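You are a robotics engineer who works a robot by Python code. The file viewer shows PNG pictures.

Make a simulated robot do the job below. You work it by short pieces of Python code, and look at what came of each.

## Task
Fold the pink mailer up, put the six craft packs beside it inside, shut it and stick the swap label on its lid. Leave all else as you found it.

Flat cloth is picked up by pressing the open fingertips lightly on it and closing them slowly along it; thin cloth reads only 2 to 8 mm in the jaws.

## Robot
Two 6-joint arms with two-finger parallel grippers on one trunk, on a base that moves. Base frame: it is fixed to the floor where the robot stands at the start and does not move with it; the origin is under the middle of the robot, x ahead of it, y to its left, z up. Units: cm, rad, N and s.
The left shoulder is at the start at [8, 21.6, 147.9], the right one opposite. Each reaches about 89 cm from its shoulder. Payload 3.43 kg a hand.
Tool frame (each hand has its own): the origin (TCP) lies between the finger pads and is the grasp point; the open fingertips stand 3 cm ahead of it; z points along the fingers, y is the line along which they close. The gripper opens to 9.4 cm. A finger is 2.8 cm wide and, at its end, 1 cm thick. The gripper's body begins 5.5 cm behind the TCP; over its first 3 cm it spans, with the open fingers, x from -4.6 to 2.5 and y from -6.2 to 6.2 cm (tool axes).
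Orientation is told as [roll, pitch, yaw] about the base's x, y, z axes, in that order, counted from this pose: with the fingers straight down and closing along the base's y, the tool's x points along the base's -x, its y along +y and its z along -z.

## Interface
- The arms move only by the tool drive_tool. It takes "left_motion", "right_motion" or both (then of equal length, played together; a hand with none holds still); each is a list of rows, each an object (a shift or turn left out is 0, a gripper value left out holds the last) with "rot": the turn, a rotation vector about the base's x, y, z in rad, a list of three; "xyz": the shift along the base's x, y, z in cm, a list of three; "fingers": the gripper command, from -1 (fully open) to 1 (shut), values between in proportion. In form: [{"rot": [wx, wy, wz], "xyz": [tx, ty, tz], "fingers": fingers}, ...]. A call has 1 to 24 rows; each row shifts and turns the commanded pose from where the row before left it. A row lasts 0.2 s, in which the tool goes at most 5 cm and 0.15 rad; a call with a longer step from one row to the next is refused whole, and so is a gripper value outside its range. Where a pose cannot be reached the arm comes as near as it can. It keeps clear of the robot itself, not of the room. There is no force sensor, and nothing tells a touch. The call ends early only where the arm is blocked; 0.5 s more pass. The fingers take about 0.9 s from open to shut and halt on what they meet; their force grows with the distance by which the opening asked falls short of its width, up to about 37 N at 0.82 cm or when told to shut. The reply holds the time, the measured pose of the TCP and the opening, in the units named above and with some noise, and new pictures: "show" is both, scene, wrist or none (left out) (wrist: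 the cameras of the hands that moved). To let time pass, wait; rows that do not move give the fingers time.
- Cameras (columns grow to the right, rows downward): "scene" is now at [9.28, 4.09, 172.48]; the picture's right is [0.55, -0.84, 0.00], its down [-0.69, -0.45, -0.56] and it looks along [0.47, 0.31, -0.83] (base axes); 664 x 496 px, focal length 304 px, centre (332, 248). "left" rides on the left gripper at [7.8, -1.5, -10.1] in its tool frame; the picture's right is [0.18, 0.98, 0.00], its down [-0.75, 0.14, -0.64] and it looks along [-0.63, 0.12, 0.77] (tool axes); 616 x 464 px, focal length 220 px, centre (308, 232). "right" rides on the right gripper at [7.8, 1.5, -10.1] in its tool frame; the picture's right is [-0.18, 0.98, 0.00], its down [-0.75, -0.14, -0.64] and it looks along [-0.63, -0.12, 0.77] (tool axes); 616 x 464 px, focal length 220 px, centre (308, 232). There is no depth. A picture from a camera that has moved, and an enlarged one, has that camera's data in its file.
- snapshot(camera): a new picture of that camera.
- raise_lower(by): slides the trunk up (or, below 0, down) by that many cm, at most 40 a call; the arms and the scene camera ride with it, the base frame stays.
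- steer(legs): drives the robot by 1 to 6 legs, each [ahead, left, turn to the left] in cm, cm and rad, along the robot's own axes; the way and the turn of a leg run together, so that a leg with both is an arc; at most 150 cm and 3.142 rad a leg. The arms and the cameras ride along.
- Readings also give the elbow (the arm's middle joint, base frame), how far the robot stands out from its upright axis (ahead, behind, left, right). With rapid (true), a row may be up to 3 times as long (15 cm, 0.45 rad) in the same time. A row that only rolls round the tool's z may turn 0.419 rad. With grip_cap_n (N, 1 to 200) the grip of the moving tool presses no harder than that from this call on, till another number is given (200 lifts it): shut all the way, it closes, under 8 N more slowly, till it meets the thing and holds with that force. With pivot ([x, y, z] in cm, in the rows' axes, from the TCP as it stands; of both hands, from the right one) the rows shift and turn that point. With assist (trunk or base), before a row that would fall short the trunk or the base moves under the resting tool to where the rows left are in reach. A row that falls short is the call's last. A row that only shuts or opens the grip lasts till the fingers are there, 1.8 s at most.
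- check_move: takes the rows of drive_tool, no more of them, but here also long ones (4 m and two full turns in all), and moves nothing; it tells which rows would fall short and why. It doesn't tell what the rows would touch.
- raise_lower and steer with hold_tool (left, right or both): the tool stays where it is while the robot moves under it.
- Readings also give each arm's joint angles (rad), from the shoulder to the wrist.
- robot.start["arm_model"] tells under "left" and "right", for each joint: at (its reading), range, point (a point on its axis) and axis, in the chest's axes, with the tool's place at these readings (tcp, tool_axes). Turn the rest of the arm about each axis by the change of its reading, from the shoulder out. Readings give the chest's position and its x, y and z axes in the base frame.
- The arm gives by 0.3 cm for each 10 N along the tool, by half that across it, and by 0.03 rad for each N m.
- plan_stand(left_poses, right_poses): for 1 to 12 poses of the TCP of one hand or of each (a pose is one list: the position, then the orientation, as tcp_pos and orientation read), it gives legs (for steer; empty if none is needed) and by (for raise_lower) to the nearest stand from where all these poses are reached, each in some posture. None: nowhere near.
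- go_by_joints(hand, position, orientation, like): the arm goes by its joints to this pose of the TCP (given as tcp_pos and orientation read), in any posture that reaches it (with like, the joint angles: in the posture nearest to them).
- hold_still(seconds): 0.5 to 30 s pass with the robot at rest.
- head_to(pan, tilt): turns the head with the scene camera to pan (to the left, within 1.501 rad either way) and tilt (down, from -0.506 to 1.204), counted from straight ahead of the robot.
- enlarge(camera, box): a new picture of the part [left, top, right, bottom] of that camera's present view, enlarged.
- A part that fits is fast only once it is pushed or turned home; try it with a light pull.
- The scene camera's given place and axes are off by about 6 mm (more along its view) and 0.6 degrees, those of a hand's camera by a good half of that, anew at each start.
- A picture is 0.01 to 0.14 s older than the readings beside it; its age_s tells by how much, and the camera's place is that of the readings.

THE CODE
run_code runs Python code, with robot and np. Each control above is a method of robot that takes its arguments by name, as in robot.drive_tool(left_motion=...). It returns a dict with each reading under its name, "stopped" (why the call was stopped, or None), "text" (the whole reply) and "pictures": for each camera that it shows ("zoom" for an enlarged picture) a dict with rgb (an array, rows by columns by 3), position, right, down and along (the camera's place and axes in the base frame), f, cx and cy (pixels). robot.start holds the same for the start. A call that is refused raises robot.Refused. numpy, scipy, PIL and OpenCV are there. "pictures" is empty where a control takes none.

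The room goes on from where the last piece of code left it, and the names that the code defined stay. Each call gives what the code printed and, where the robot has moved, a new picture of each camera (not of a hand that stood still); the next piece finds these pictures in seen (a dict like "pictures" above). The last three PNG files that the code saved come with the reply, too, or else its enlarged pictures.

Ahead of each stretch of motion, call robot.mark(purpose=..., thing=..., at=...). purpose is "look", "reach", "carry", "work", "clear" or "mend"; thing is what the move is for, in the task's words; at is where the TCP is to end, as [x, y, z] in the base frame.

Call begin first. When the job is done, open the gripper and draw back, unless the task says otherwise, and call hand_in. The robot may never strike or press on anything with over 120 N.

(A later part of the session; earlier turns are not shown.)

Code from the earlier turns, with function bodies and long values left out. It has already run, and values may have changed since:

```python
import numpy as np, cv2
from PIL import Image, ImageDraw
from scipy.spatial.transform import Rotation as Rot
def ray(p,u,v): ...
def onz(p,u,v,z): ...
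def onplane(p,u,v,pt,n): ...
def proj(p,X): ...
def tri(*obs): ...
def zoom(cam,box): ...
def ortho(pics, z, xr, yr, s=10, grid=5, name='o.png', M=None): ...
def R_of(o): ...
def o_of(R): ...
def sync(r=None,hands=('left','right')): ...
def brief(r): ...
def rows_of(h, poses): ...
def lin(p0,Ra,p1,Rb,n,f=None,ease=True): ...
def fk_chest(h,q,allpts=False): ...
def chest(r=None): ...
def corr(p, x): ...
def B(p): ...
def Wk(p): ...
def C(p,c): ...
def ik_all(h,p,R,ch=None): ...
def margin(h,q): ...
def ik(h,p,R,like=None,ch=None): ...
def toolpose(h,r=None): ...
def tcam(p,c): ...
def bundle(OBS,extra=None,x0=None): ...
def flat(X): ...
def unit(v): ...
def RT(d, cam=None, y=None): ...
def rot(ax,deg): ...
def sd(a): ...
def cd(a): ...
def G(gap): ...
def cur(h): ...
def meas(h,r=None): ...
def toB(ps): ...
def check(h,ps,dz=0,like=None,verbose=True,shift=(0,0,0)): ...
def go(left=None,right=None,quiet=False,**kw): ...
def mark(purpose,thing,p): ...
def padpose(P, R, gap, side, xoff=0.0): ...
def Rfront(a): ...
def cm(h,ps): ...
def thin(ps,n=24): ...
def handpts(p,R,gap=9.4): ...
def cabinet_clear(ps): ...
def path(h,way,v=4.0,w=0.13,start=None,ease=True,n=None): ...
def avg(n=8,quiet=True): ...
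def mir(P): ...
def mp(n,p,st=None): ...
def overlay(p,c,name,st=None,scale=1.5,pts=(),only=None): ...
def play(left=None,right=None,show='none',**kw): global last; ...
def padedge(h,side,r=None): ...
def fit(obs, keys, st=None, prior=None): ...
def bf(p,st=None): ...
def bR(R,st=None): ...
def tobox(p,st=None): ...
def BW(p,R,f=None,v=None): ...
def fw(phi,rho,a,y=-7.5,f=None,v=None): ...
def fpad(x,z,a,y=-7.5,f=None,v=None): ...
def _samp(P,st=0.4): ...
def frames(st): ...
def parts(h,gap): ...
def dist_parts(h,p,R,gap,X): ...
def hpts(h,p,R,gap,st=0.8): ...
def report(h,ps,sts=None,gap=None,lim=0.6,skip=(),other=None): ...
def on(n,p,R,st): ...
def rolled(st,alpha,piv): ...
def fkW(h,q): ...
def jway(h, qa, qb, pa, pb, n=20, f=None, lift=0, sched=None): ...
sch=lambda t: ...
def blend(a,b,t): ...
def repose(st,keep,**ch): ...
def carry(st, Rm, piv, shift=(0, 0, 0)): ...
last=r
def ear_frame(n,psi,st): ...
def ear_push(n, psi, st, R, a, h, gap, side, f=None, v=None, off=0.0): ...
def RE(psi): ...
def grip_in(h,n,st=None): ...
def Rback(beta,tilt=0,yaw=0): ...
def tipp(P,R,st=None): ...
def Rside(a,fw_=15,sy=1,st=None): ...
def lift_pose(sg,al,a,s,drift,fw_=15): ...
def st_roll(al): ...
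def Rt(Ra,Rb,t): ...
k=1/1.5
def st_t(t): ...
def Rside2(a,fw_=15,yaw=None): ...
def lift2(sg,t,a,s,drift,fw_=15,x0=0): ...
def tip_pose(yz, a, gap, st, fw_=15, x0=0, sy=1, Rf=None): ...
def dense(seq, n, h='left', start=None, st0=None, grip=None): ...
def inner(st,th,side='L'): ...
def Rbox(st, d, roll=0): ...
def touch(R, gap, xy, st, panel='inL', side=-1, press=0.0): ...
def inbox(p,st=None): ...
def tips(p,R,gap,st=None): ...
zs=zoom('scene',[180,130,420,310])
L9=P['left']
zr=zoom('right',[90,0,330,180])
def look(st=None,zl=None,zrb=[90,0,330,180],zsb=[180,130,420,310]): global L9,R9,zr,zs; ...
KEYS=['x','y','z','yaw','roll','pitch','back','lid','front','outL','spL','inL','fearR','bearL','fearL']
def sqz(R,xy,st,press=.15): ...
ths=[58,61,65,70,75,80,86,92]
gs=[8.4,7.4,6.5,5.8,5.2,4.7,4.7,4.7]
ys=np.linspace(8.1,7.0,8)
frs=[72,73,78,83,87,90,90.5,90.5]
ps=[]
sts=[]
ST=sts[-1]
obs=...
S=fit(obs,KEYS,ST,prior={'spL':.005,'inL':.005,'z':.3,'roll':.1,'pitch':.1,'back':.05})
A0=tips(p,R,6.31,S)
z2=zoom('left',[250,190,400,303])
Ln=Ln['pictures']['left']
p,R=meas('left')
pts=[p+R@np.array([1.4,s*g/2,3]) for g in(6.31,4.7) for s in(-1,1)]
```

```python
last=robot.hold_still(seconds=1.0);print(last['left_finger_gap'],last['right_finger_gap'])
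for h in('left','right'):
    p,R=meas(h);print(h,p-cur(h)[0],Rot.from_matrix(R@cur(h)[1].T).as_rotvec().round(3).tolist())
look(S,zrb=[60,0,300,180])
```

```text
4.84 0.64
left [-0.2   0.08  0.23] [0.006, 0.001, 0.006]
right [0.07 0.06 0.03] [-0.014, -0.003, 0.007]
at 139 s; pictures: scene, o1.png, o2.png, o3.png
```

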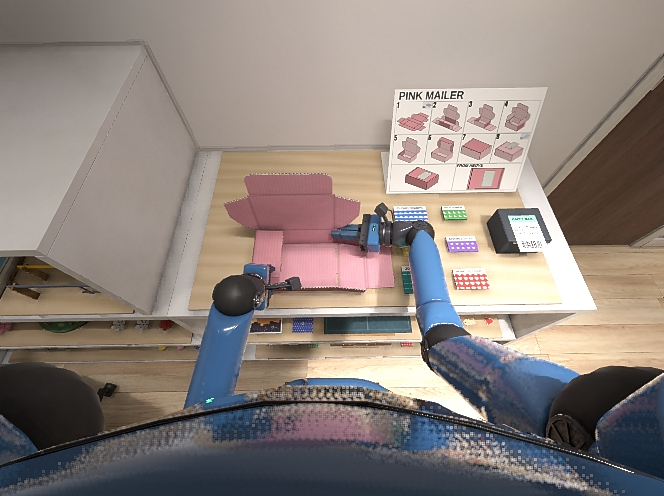

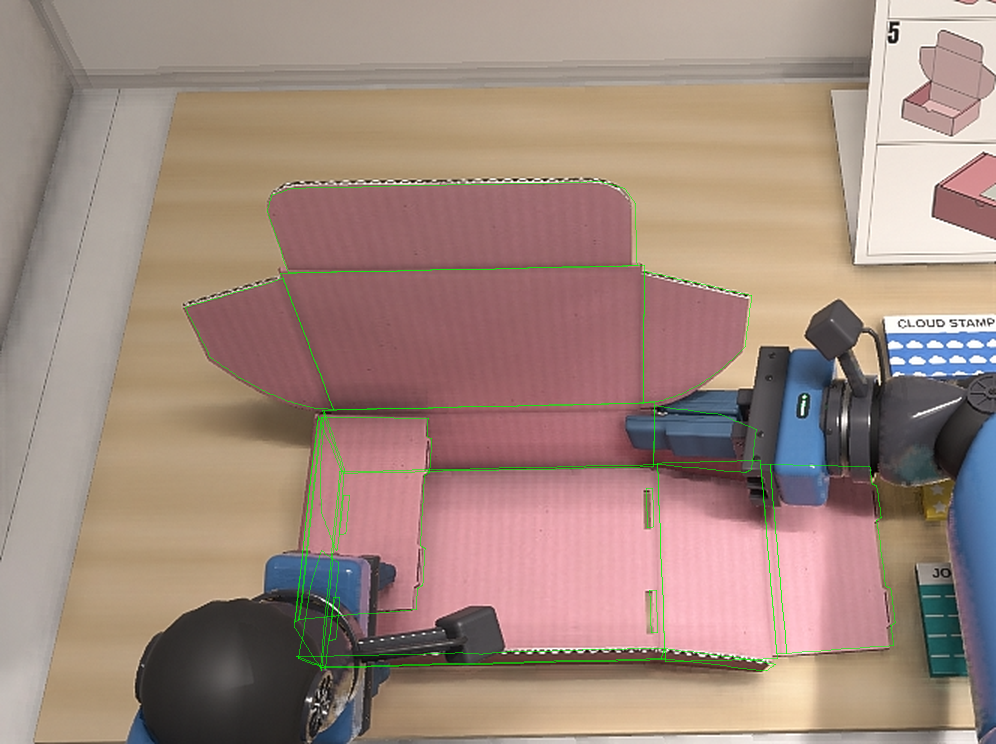

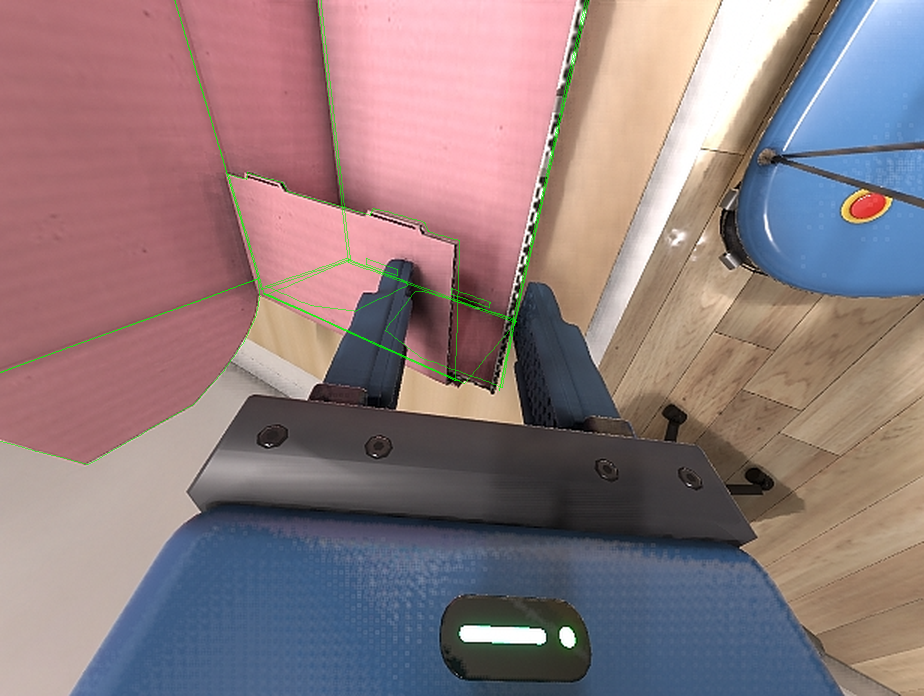

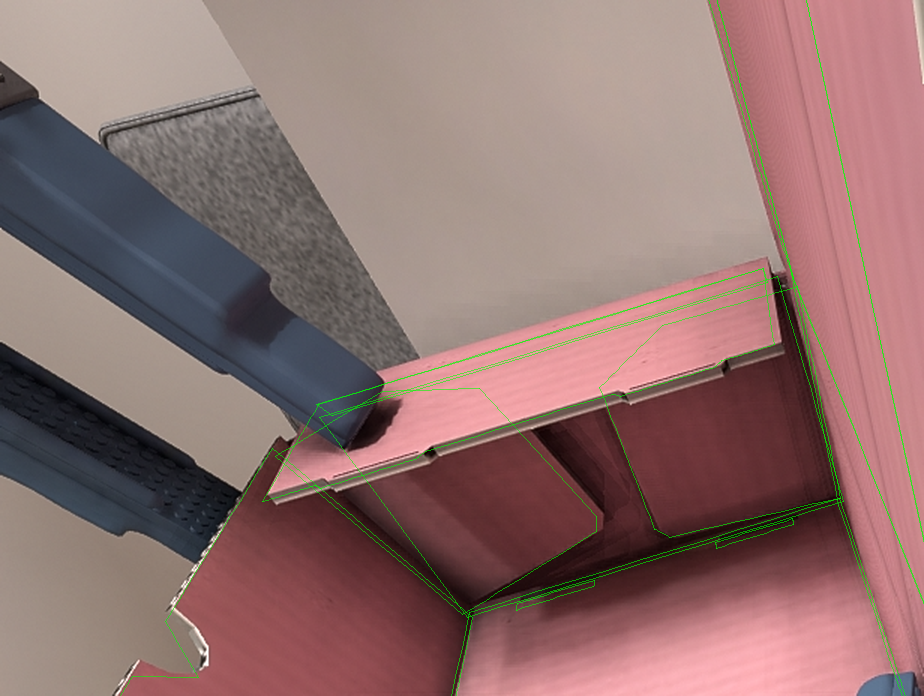

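```python
obs=[(zs,'s','inL',(-6.8,26.48),416*k,610*k),(zs,'s','inL',(6.8,26.48),426*k,419*k),(zs,'s','lid',(29.15,10.28),279*k,270*k),(zs,'s','lid',(29.15,-10.28),641*k,265*k),(zs,'s','fearR',(-12.9,-18),770*k,663*k),
(zs,'s','inR',(-6.8,-26.48),890*k,648*k),(zs,'s','base',(5.46,-10.7),648*k,490*k),(zs,'s','base',(-5.46,-10.7),655*k,634*k),(zs,'s','front',(-14.7,-11.07),666*k,651*k),
(L9,'l','inL',(-7.17,19.38),449*k,383*k),(L9,'l','inL',(-6.8,26.48),455*k,245*k),(L9,'l','front',(-14.7,11.07),492*k,392*k),(L9,'l','inL',(6.8,26.48),228*k,174*k),
(zr,'r','inL',(6.8,26.48),784*k,353*k),(zr,'r','inL',(-6.8,26.48),276*k,503*k),(zr,'r','front',(-14.7,11.07),288*k,443*k),(zr,'r','base',(-7.4,11.2),476*k,606*k),(zr,'r','fearL',(-7.9,17.8),606*k,518*k),(zr,'r','inL',(7.17,19.38,-.2),768*k,258*k),(zr,'r','bearL',(7.9,17.8),660*k,532*k)]
S=fit(obs,KEYS,{**S,'z':0,'roll':0.3,'pitch':-.3},prior={'spL':.005,'inL':.005,'z':1,'roll':.3,'pitch':.3,'back':.05})
p,R=meas('left');A0=tips(p,R,4.84,S);print(A0);print(touch(R,4.84,A0[0][:2],S)[0]-p)
print(grip_in('right','back',S))
pr0,Rr0=cur('right');piv=pr0+Rr0[:,2]*1.45
for dy in (10,14,18):
    Q=rot([0,0,1],dy);pr=[(piv+Q@(pr0-piv),Q@Rr0,None)];check('right',pr);report('right',pr,S,lim=1.0,skip=('back','bearR'))
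```

```text
{'x': -5.62, 'y': -1.37, 'z': -0.2, 'yaw': -0.29, 'roll': -0.15, 'pitch': -0.57, 'back': 83.82, 'lid': 6.18, 'front': 74.74, 'outL': 90.29, 'spL': 34.52, 'inL': 55.18, 'fearR': -7.12, 'bearL': 94.15, 'fearL': 93.73} res cm [-0.15, -0.1, 0.16, -0.08, 0.08, -0.01, 0.14, 0.02, 0.11, 0.01, 0.07, 0.03, 0.04, -0.07, -0.22, -0.07, -0.35, -0.22, 0.09, -0.04, 0.13, -0.05, 0.04, 0.01, 0.18, -0.01, -0.08, -0.09, -0.03, -0.03, -0.23, -0.1, -0.03, 0.19, -0.03, -0.0, -0.0, -0.01, 0.32, -0.06]
[array([-4.56,  6.28,  8.43]), array([-9.62,  6.72,  5.55])]
[ 0.   -0.   -0.29]
(array([ 13.7 , -12.48,   0.72]), array([[ 0.97,  0.11, -0.2 ],
       [ 0.22, -0.19,  0.96],
       [ 0.07, -0.98, -0.21]]))
right rows 1 margin (np.float64(0.46), 'row', 0, 'joint', 6) max joint step 0.21 wrist dist 64.2 end q [ 0.03  0.4   0.    0.92  1.36 -1.54  1.31]
right near: f+/lid 0.1@0, f+/wingR 0.1@0, F+/wingR 0.2@0
right rows 1 margin (np.float64(0.41), 'row', 0, 'joint', 6) max joint step 0.31 wrist dist 65.3 end q [ 0.03  0.46  0.    0.82  1.35 -1.6   1.26]
right near: f+/lid 0.1@0, f+/wingR 0.1@0, F+/wingR 0.2@0
right rows 1 margin (np.float64(0.36), 'row', 0, 'joint', 6) max joint step 0.44 wrist dist 66.4 end q [ 0.03  0.53  0.    0.7   1.32 -1.65  1.19]
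right near: f+/lid 0.1@0, f+/wingR 0.1@0, F+/wingR 0.2@0, F-/wingR 1.0@0
at 139 s; pictures: none, as the robot has not moved
```

```python
ST={**S,'z':-0.05,'roll':0,'pitch':-.3,'bearR':12}
pr0,Rr0=cur('right');F=frames(ST)['bearR'];GE=(F[0].T@(pr0-F[1]),F[0].T@Rr0);print(GE)
pl0,Rl0=cur('left');A0=tips(pl0,Rl0,4.84);print(A0)
def poseA(R,gap,A,st=None):
    Fb=frames(st or ST)['base'];return (Fb[0]@np.array(A,float)+Fb[1]-R@np.array([0,-(gap/2+.5),3.0]),R,G(gap))
Rb=frames(ST)['base'][0];Rl1=rot(Rb[:,1],-11)@Rl0;print(inbox(pl0+Rl1[:,2])-inbox(pl0))
A1=A0[0]+np.array([0.1,0.2,1.0])
q1=poseA(Rl1,5.6,A1);q2=poseA(Rl1,3.7,A1+np.array([.35,0,-.2]))
print(tips(q1[0],Rl1,5.6),tips(q2[0],Rl1,3.7))
sA={**inner(ST,78),'bearR':-7,'back':87,'lid':3};sB={**sA,'front':88}
ps,sts=dense([(q1,sA),(q2,sB)],[4,4],st0=ST)
pr=[(*on('bearR',*GE,s),None) for s in sts]
check('left',ps);check('right',pr);print(cm('left',ps),cm('right',pr));report('left',ps,sts,lim=1.0);report('right',pr,sts,lim=1.0,skip=('back','bearR'));print(pr[-1][0]-pr0)
```

```text
(array([ 13.58, -12.68,   0.49]), array([[ 0.98,  0.11, -0.19],
       [ 0.19,  0.01,  0.98],
       [ 0.11, -0.99, -0.01]]))
[array([-4.4 ,  6.19,  8.02]), array([-9.44,  6.65,  5.11])]
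[ 0.65 -0.05 -0.76]
[array([-4.3 ,  6.39,  9.02]), array([-9.27,  6.9 ,  4.7 ])] [array([-3.95,  6.39,  8.82]), array([-7.49,  6.76,  5.74])]
left rows 8 margin (np.float64(0.25), 'row', 0, 'joint', 4) max joint step 0.09 wrist dist 34.6 end q [-0.26 -0.45  0.    2.3  -0.15 -1.15  1.76]
right rows 8 margin (np.float64(0.35), 'row', 7, 'joint', 6) max joint step 0.15 wrist dist 66.7 end q [ 0.03  0.54  0.    0.66  1.34 -1.66  1.11]
every row is in reach every row is in reach
left near: f+/front -0.5@4, f-/inL -0.5@4, F+/front 0.8@4
right near: f+/lid 0.2@3, f+/wingR 0.2@0, F+/wingR 0.3@0, f-/lid 1.0@0
[ 0.18 -0.22 -0.05]
at 139 s; pictures: scene
```

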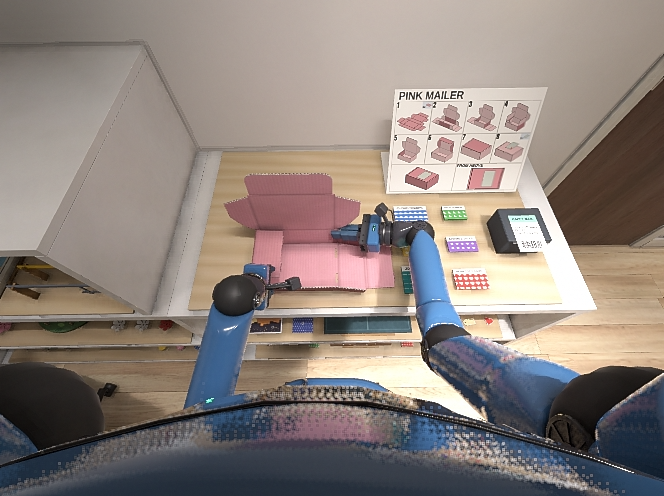

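```python
gs=[5.6,None,None,None,5.1,4.6,4.15,3.7]
ps=[(p,R,G(g) if g else None) for (p,R,_),g in zip(ps,gs)]
mark('work','pink mailer: front wall',ps[-1][0])
r=go(left=ps,right=pr,grip_cap_n=200);ST=sts[-1];look(zrb=[120,0,360,180])
```

```text
left at [-13.52   5.49   9.62] err [-0.21  0.11  0.16] rot err [-0.002, 0.003, 0.006] gap 3.71
right at [  1.92 -14.01   6.07] err [ 0.3   0.14 -0.01] rot err [-0.003, 0.009, -0.006] gap 0.64
at 141 s; pictures: scene, right, left, o1.png, o2.png, o3.png
```

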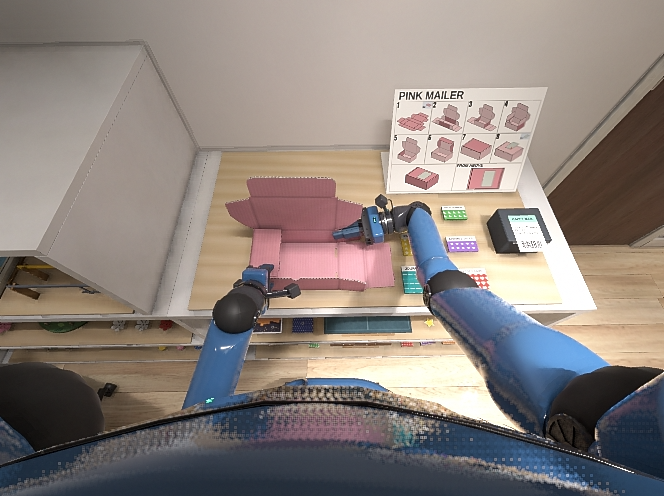

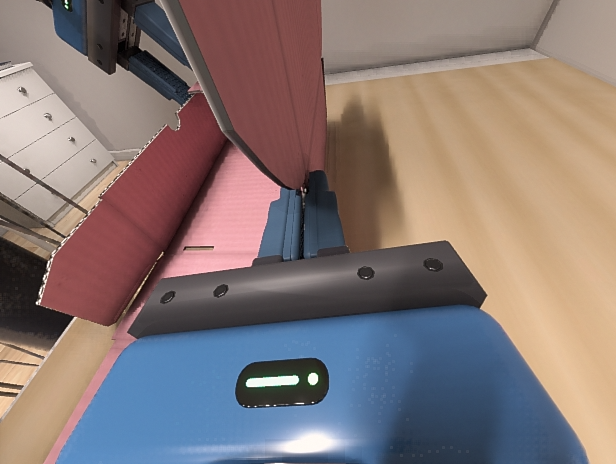

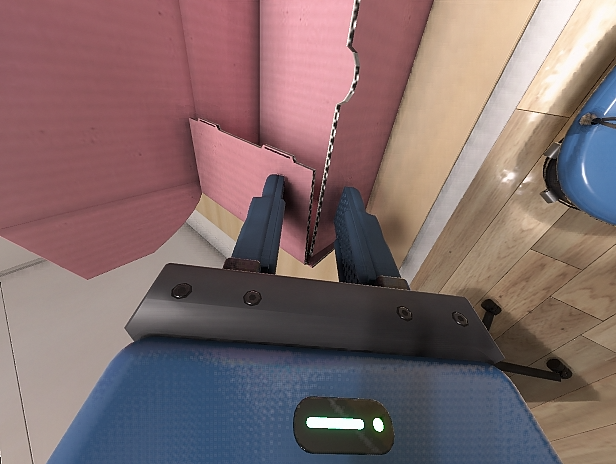

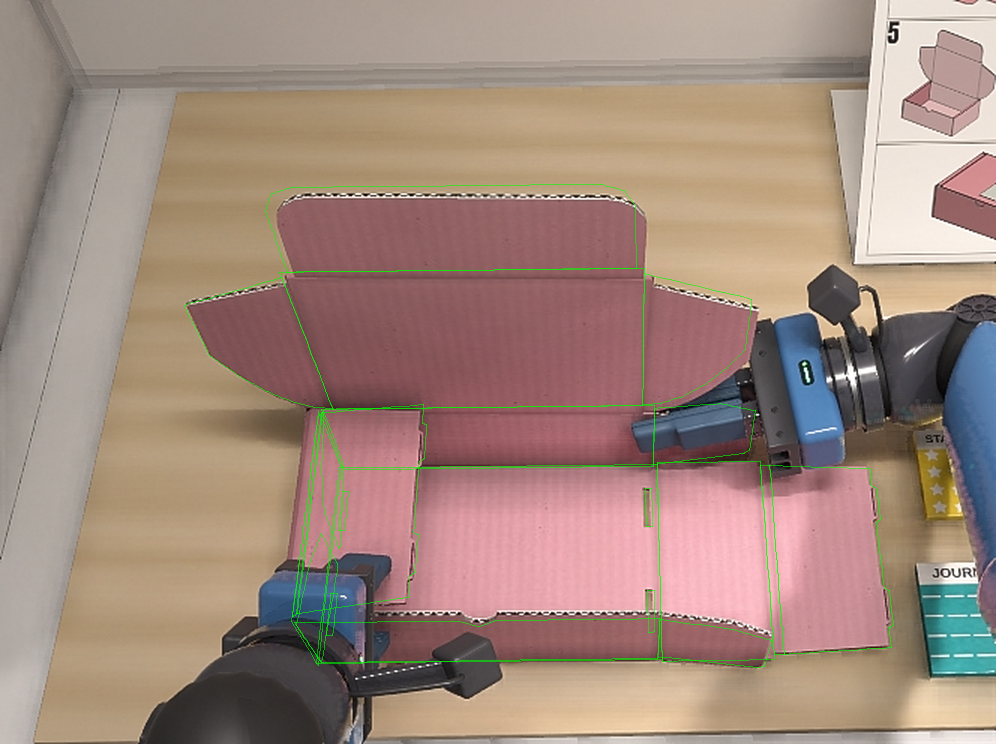

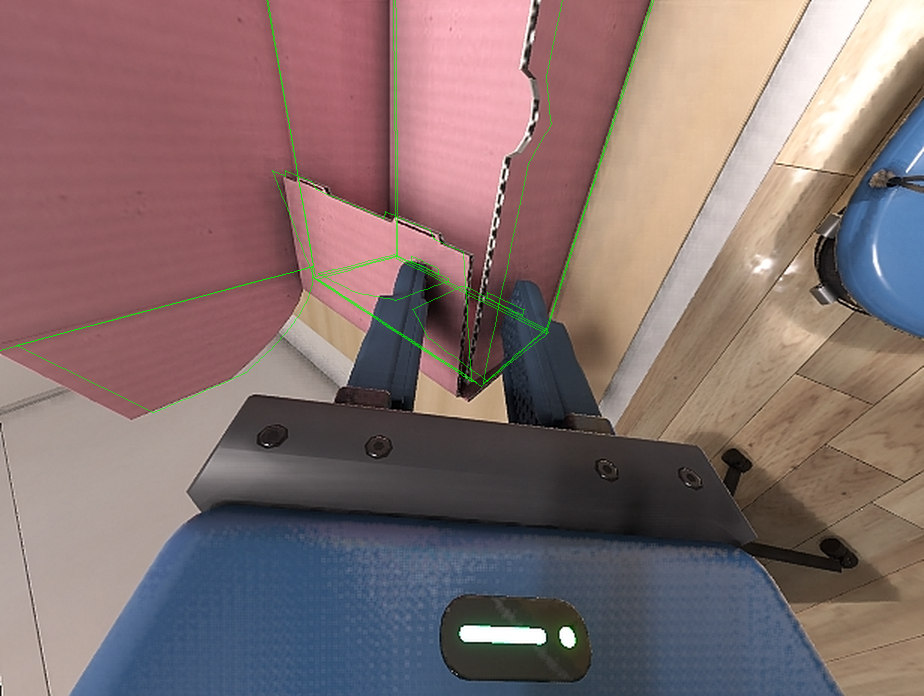

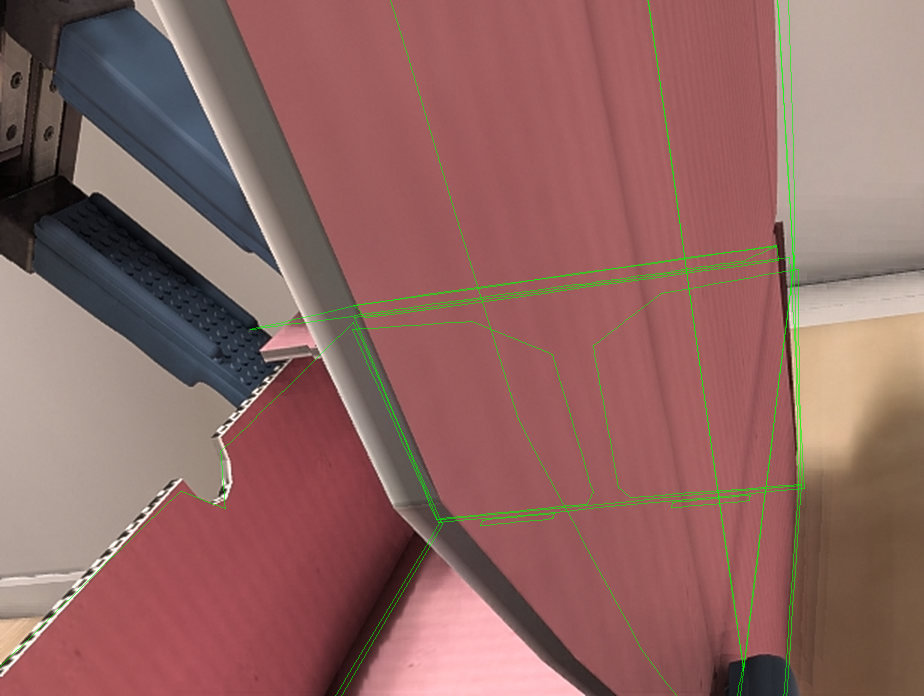

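```python
obs=[(zs,'s','inL',(-6.8,26.48),407*k,603*k),(zs,'s','inL',(6.8,26.48),420*k,411*k),(zs,'s','lid',(29.15,10.28),284*k,276*k),(zs,'s','lid',(29.15,-10.28),653*k,277*k),(zs,'s','fearR',(-12.9,-18),771*k,633*k),
(zs,'s','inR',(-6.8,-26.48),888*k,649*k),(zs,'s','inR',(6.8,-26.48),870*k,468*k),(zs,'s','base',(5.46,-10.7),647*k,489*k),(zs,'s','front',(-14.7,-11.07),666*k,614*k),(zs,'s','outL',(7.53,18.73,-.2),307*k,410*k),
(L9,'l','inL',(-7.17,19.38),459*k,396*k),(L9,'l','inL',(-6.8,26.48),470*k,256*k),(L9,'l','outL',(-7.53,18.73),467*k,400*k),(L9,'l','inL',(6.8,26.48),285*k,178*k),(L9,'l','outL',(-7.53,11.4),549*k,331*k),(L9,'l','front',(-14.7,1.5),507*k,158*k),
(zr,'r','inL',(-6.8,26.48),265*k,361*k)]
S=fit(obs,['x','y','z','yaw','roll','pitch','back','lid','front','outL','spL','inL','fearR'],{**ST,'z':0,'roll':0,'pitch':-.3},prior={'spL':.01,'inL':.01,'z':1,'roll':.3,'pitch':.3,'back':.05})
p,R=meas('left');print(tips(p,R,3.7,S));print(touch(R,3.7,tips(p,R,3.7,S)[0][:2],S)[0]-p)
overlay(L9,'l','o2.png',S);overlay(zs,'s','o1.png',S)
```

```text
{'x': -5.62, 'y': -1.44, 'z': 0.22, 'yaw': -0.06, 'roll': 1.24, 'pitch': -0.18, 'back': 87.14, 'lid': 5.56, 'front': 91.49, 'outL': 85.03, 'spL': 41.97, 'inL': 49.99, 'fearR': -6.19} res cm [-0.11, -0.07, 0.0, -0.02, 0.09, 0.04, 0.03, -0.03, 0.22, 0.0, 0.26, -0.09, -0.04, 0.11, 0.16, -0.11, -0.13, -0.22, -0.0, -0.12, 0.28, -0.14, 0.17, -0.01, 0.38, -0.15, 0.16, -0.07, -0.23, 0.25, 0.13, 0.3, 0.17, -0.26]
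[array([-4.15,  6.79,  8.55]), array([-7.69,  7.08,  5.47])]
[ 0.    0.   -0.07]
at 141 s; pictures: o2.png, o1.png
```

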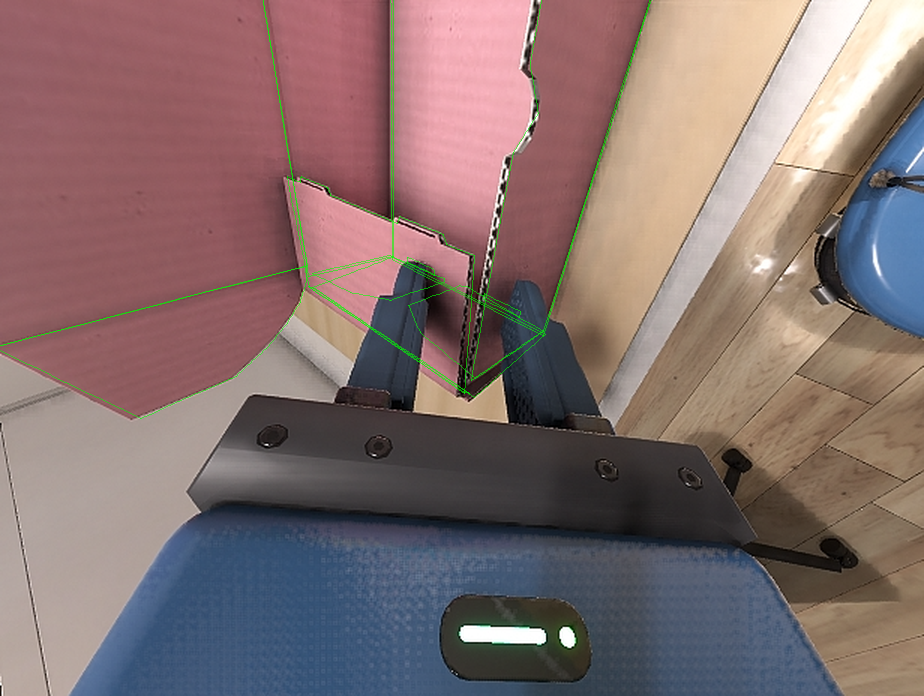

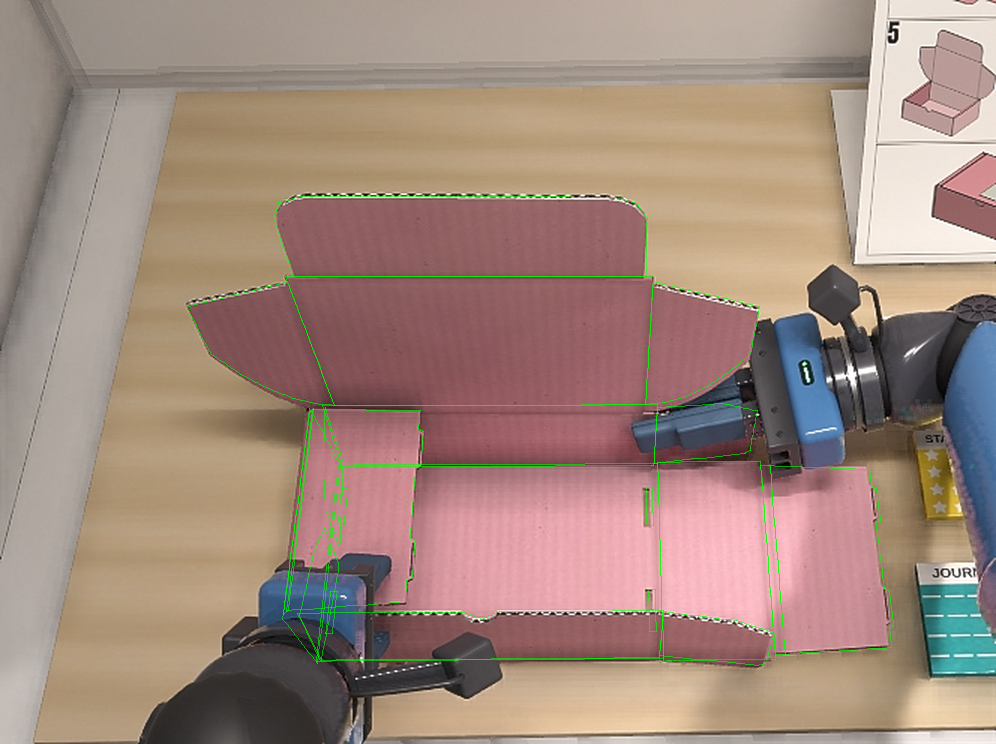

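```python
ST={**S,'z':0.1,'roll':0.6,'pitch':-.1,'fearL':88,'bearL':88}
EL=np.array([-.15,.1,.18])
def Rcorner(psi,tau,st=None):
    u=np.array([-sd(psi),cd(psi),0]);zz=np.array([0,0,1.]);d=-u*sd(tau)-zz*cd(tau);y=u*cd(tau)-zz*sd(tau)
    return frames(st or ST)['base'][0]@np.column_stack([np.cross(y,d),y,d])
def poseB(psi,tau,gap,Bp,st=None):
    R=Rcorner(psi,tau,st);Fb=frames(st or ST)['base'];return (Fb[0]@np.array(Bp,float)+Fb[1]-R@np.array([0,gap/2,3.0])-EL,R,G(gap))
pl0,Rl0=cur('left');print(tips(pl0+EL,Rl0,3.7),Rb.T@Rl0)
TR=[(76,39,4.3,(-7.9,7.7,5.6)),(66,36,5.0,(-8.15,8.7,5.4)),(57,33,5.8,(-8.35,9.9,5.2)),(48,30,6.5,(-8.1,11.1,5.1)),(40,28,7.0,(-7.55,11.55,5.0))]
DN=[(40,18,6.5,(-7.55,11.55,4.2)),(40,8,5.5,(-7.55,11.55,3.0)),(40,1,4.2,(-7.55,11.55,1.7)),(40,0,2.6,(-7.55,11.55,1.3))]
seq=[]
for s,th in zip(TR+DN,[90,88,86,84,82,115,145,164,178]):
    q=poseB(*s);st={**inner(ST,th),'front':89,'outL':89};seq.append((q,st));print(s[:3],q[0],tips(q[0]+EL,q[1],s[2]),end=' ');report('left',[(q[0]+EL,q[1],q[2])],st,lim=0.8)
ps,sts=dense(seq,2,st0=ST);check('left',ps);print(cm('left',ps))
```

```text
[array([-4.11,  6.67,  8.77]), array([-7.63,  7.02,  5.68])] [[-0.09 -0.75  0.65]
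 [-1.    0.08 -0.05]
 [-0.02 -0.65 -0.76]]
(76, 39, 4.3) [-13.59   6.12   9.27] [array([-4.28,  6.8 ,  8.62]), array([-8.28,  7.79,  5.29])] left near: f+/front 0.1@0, f-/inL 0.5@0
(66, 36, 5.0) [-13.39   6.97   9.29] [array([-4.09,  6.89,  8.63]), array([-8.52,  8.86,  5.11])] left near: f+/front 0.2@0, f-/inL 0.3@0
(57, 33, 5.8) [-13.16   7.84   9.3 ] [array([-3.92,  7.02,  8.63]), array([-8.7 , 10.13,  4.93])] left near: f+/fearL 0.1@0, f+/front 0.1@0, f-/inL 0.2@0, f+/outL 0.3@0
(48, 30, 6.5) [-12.6    8.59   9.34] [array([-3.59,  7.04,  8.6 ]), array([-8.42, 11.39,  4.85])] left near: f-/inL 0.0@0, f+/outL 0.2@0, f+/front 0.5@0, f+/fearL 0.5@0
(40, 28, 7.0) [-11.94   8.63   9.31] [array([-3.29,  6.48,  8.52]), array([-7.83, 11.89,  4.77])] left near: f-/inL -0.2@0, f+/outL 0.1@0, f+/front 0.4@0, f+/fearL 0.4@0
(40, 18, 6.5) [-11.63   8.27   8.07] [array([-3.27,  6.45,  6.36]), array([-7.86, 11.91,  4.05])] left near: f-/inL 0.1@0, f+/outL 0.1@0, f+/fearL 0.4@0, f+/front 0.4@0
(40, 8, 5.5) [-11.54   8.18   6.37] [array([-3.73,  7.  ,  3.84]), array([-7.87, 11.93,  2.93])] left near: f-/inL 0.1@0, f+/outL 0.1@0, f+/front 0.4@0, f+/fearL 0.4@0, F+/outL 0.4@0, F+/fearL 0.8@0, F+/front 0.8@0
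(40, 1, 4.2) [-11.7    8.4    4.75] [array([-4.53,  7.95,  1.78]), array([-7.87, 11.93,  1.69])] left near: f-/inL 0.1@0, f+/outL 0.1@0, F+/outL 0.2@0, F+/spL 0.4@0, f+/front 0.4@0, f+/fearL 0.4@0, F+/front 0.5@0, F+/fearL 0.5@0, F-/inL 0.6@0
(40, 0, 2.6) [-12.18   8.98   4.32] [array([-5.56,  9.18,  1.3 ]), array([-7.87, 11.93,  1.3 ])] left near: F+/outL 0.1@0, f-/inL 0.1@0, f+/outL 0.1@0, F-/inL 0.2@0, F+/spL 0.3@0, F-/spL 0.4@0, F+/front 0.4@0, F+/fearL 0.4@0, f+/front 0.4@0, f+/fearL 0.4@0, f-/front 0.5@0, F-/front 0.5@0, F-/fearL 0.7@0, f-/fearL 0.7@0, F+/inL 0.8@0
left rows 18 margin (np.float64(0.09), 'row', 17, 'joint', 6) max joint step 0.17 wrist dist 43.9 end q [-0.07 -0.05  0.    1.97 -0.01 -1.92  0.78]
every row is in reach
at 141 s; pictures: scene
```

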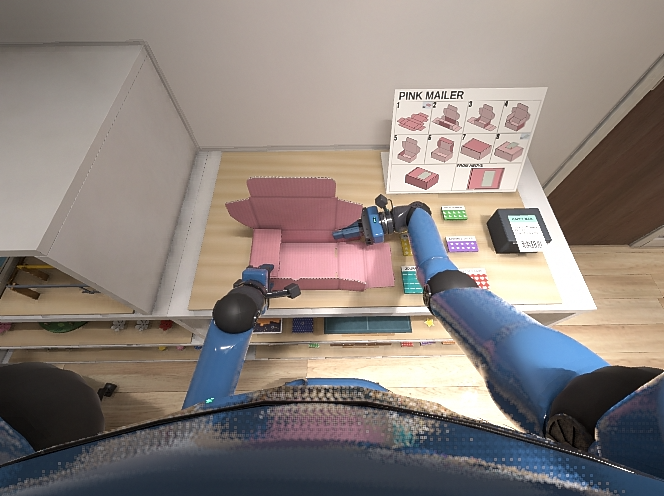

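```python
mark('work','pink mailer: left inner wall',ps[9][0])
r=go(left=ps[:10]);ST=sts[9];look(zrb=[60,0,300,180],zl=[170,110,450,321])
```

```text
left at [-12.07   8.72   9.52] err [-0.13  0.09  0.21] rot err [0.005, 0.008, 0.004] gap 7.03
at 144 s; pictures: scene, left, o1.png, o2.png, o3.png
```

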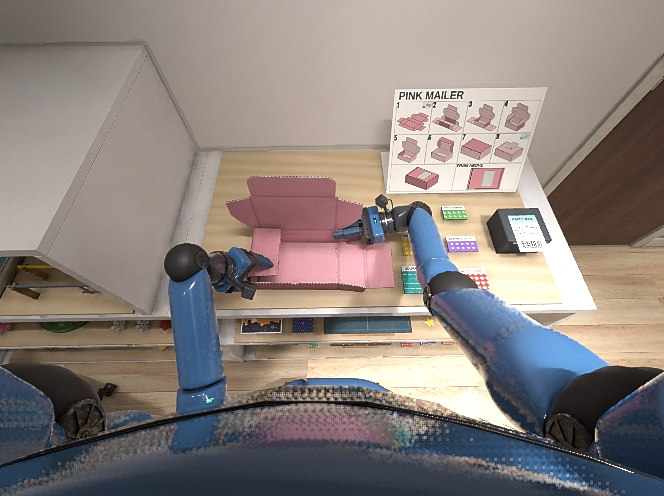

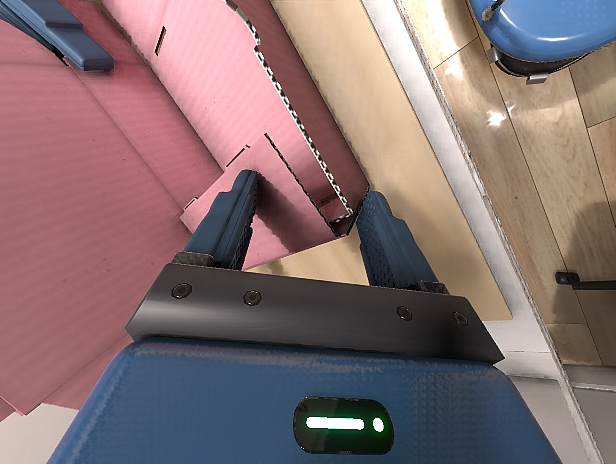

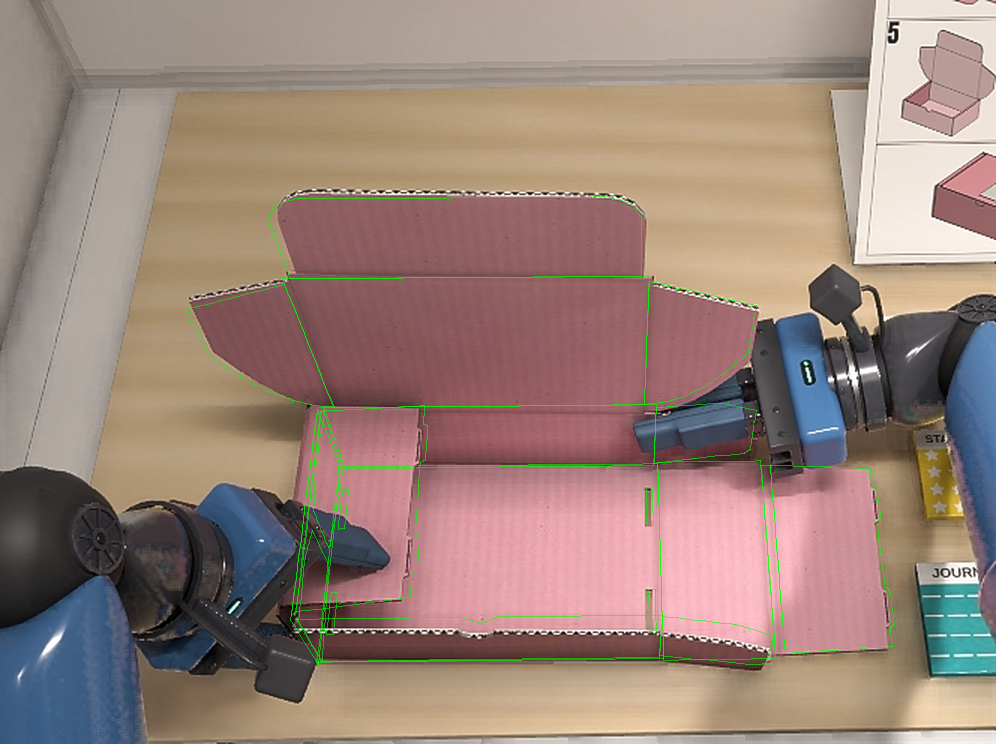

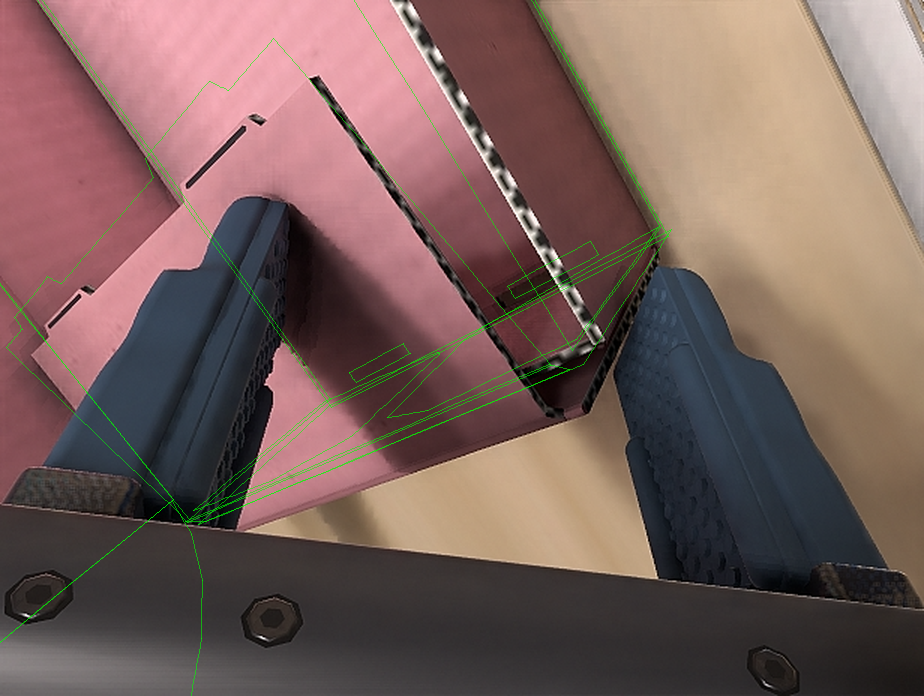

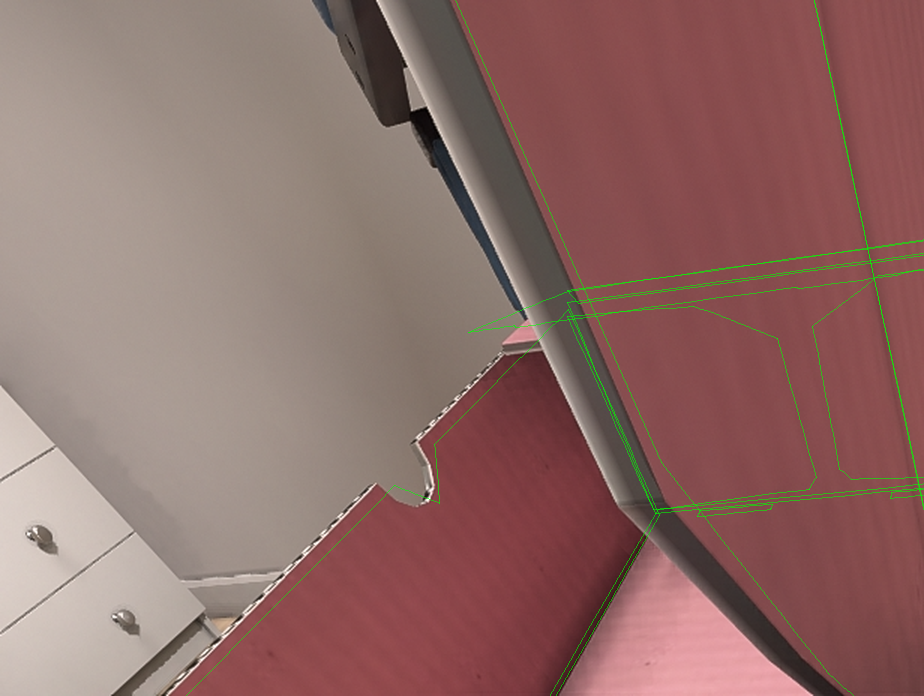

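```python
obs=[(zs,'s','inL',(-6.8,26.48),402*k,600*k),(zs,'s','inL',(6.8,26.48),419*k,407*k),(zs,'s','lid',(29.15,10.28),287*k,272*k),(zs,'s','lid',(29.15,-10.28),653*k,277*k),(zs,'s','fearR',(-12.9,-18),769*k,651*k),
(zs,'s','inR',(-6.8,-26.48),886*k,651*k),(zs,'s','inR',(6.8,-26.48),870*k,469*k),(zs,'s','base',(5.46,-10.7),648*k,489*k),(zs,'s','front',(-14.7,-11.07),661*k,635*k),(zs,'s','outL',(7.53,18.73,-.2),306*k,406*k),(zs,'s','front',(-14.7,11.07),297*k,631*k),
(L9,'l','inL',(-7.17,19.38,-.1),548*k,415*k),(L9,'l','inL',(-6.8,26.48,-.2),312*k,77*k),(L9,'l','outL',(-7.53,18.73,-.1),585*k,410*k),(L9,'l','inL',(6.8,26.48,-.2),33*k,355*k),(L9,'l','outL',(-7.53,11.4,-.1),656*k,244*k),(L9,'l','front',(-14.7,11.1,-.1),598*k,343*k),
(zr,'r','inL',(-6.8,26.48),504*k,352*k)]
S=fit(obs,['x','y','z','yaw','roll','pitch','back','lid','front','outL','spL','inL','fearR'],{**ST,'z':0,'roll':0,'pitch':-.3},prior={'spL':.01,'inL':.01,'z':1,'roll':.3,'pitch':.3,'back':.05})
p,R=meas('left');print(tips(p,R,7.0,S));print(touch(R,7.0,tips(p,R,7.0,S)[0][:2],S)[0]-p)
print([inbox(p+R@np.array([sx*1.4,3.5,3]),S) for sx in(-1,0,1)])
print(inbox(mp('outL',(-7.53,11.35+5,-.2),S),S),inbox(mp('front',(-7.4-5,11.15,-.2),S),S))
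overlay(L9,'l','o2.png',S,pts=[p+R@np.array([sx*1.4,sy*3.5,3]) for sx in(-1,1) for sy in(-1,1)])
```

```text
{'x': -5.34, 'y': -1.38, 'z': 0.02, 'yaw': -0.97, 'roll': 1.01, 'pitch': -0.32, 'back': 87.12, 'lid': 5.32, 'front': 80.61, 'outL': 84.05, 'spL': 45.73, 'inL': 46.87, 'fearR': -6.28} res cm [-0.05, -0.11, 0.04, 0.06, -0.01, 0.04, -0.01, -0.04, 0.15, 0.01, 0.22, -0.05, 0.01, 0.2, 0.11, -0.14, -0.02, -0.19, 0.08, -0.11, -0.22, -0.09, 0.1, -0.14, -0.01, 0.12, 0.06, -0.06, -0.05, 0.07, 0.14, 0.08, 0.25, -0.04, 0.05, 0.07]
[array([-3.61,  6.43,  8.56]), array([-8.3 , 11.74,  4.85])]
[ 0.    0.   -0.18]
[array([-6.95, 12.33,  5.06]), array([-8.01, 11.41,  5.08]), array([-9.06, 10.49,  5.09])]
[-7.53 11.97  4.86] [-8.31 11.15  4.82]
at 144 s; pictures: o2.png
```

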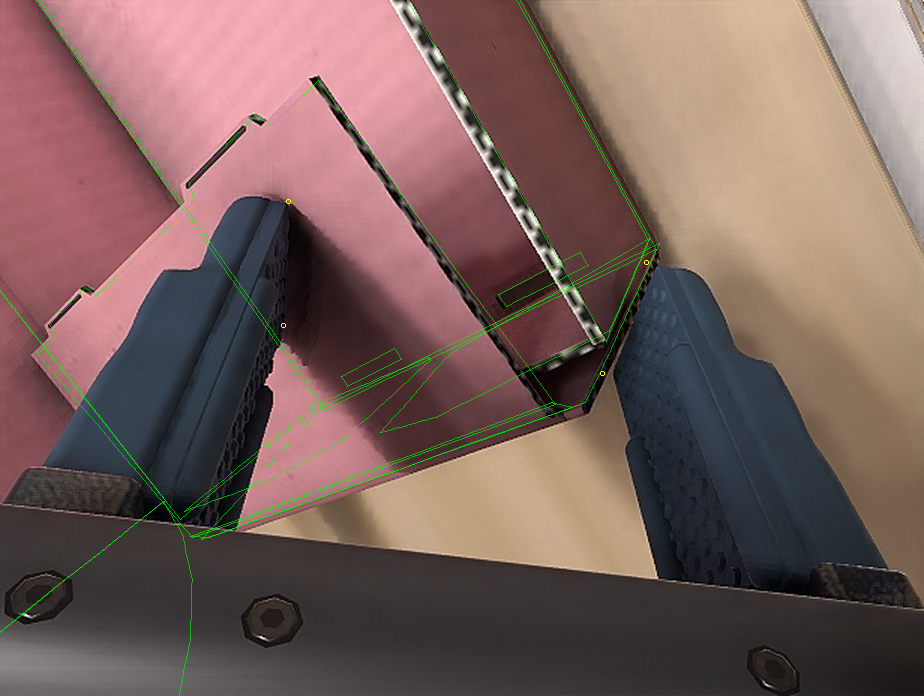

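```python
ST={**S,'z':0.05,'roll':0.6,'pitch':-.1}
Bc=(-7.3,11.35)
DN=[(42,26,6.4,(*Bc,5.3)),(42,16,6.0,(*Bc,4.6))]
seq=[]
for s,th in zip(DN,[88,115]):
    q=poseB(*s);st={**inner(ST,th),'front':89,'outL':90};seq.append((q,st));print(s[:3],q[0],tips(q[0]+EL,q[1],s[2]))
ps,sts=dense(seq,[3,4],st0=ST);check('left',ps);print(cm('left',ps))
mark('work','pink mailer: left inner wall',ps[-1][0])
r=go(left=ps);ST=sts[-1];look(zrb=[60,0,300,180],zl=[170,110,450,321])
```

```text
(42, 26, 6.4) [-11.29   8.72   9.36] [array([-3.15,  6.74,  8.32]), array([-7.6 , 11.68,  5.08])]
(42, 16, 6.0) [-10.96   8.35   8.27] [array([-3.12,  6.71,  6.39]), array([-7.62, 11.71,  4.46])]
left rows 7 margin (np.float64(0.17), 'row', 6, 'joint', 6) max joint step 0.04 wrist dist 39.9 end q [ 0.05 -0.1   0.    2.12  0.21 -1.84  0.77]
every row is in reach
left at [-11.3    8.52   8.6 ] err [-0.34  0.17  0.33] rot err [0.01, -0.004, 0.0] gap 6.07
at 145 s; pictures: scene, left, o1.png, o2.png, o3.png
```

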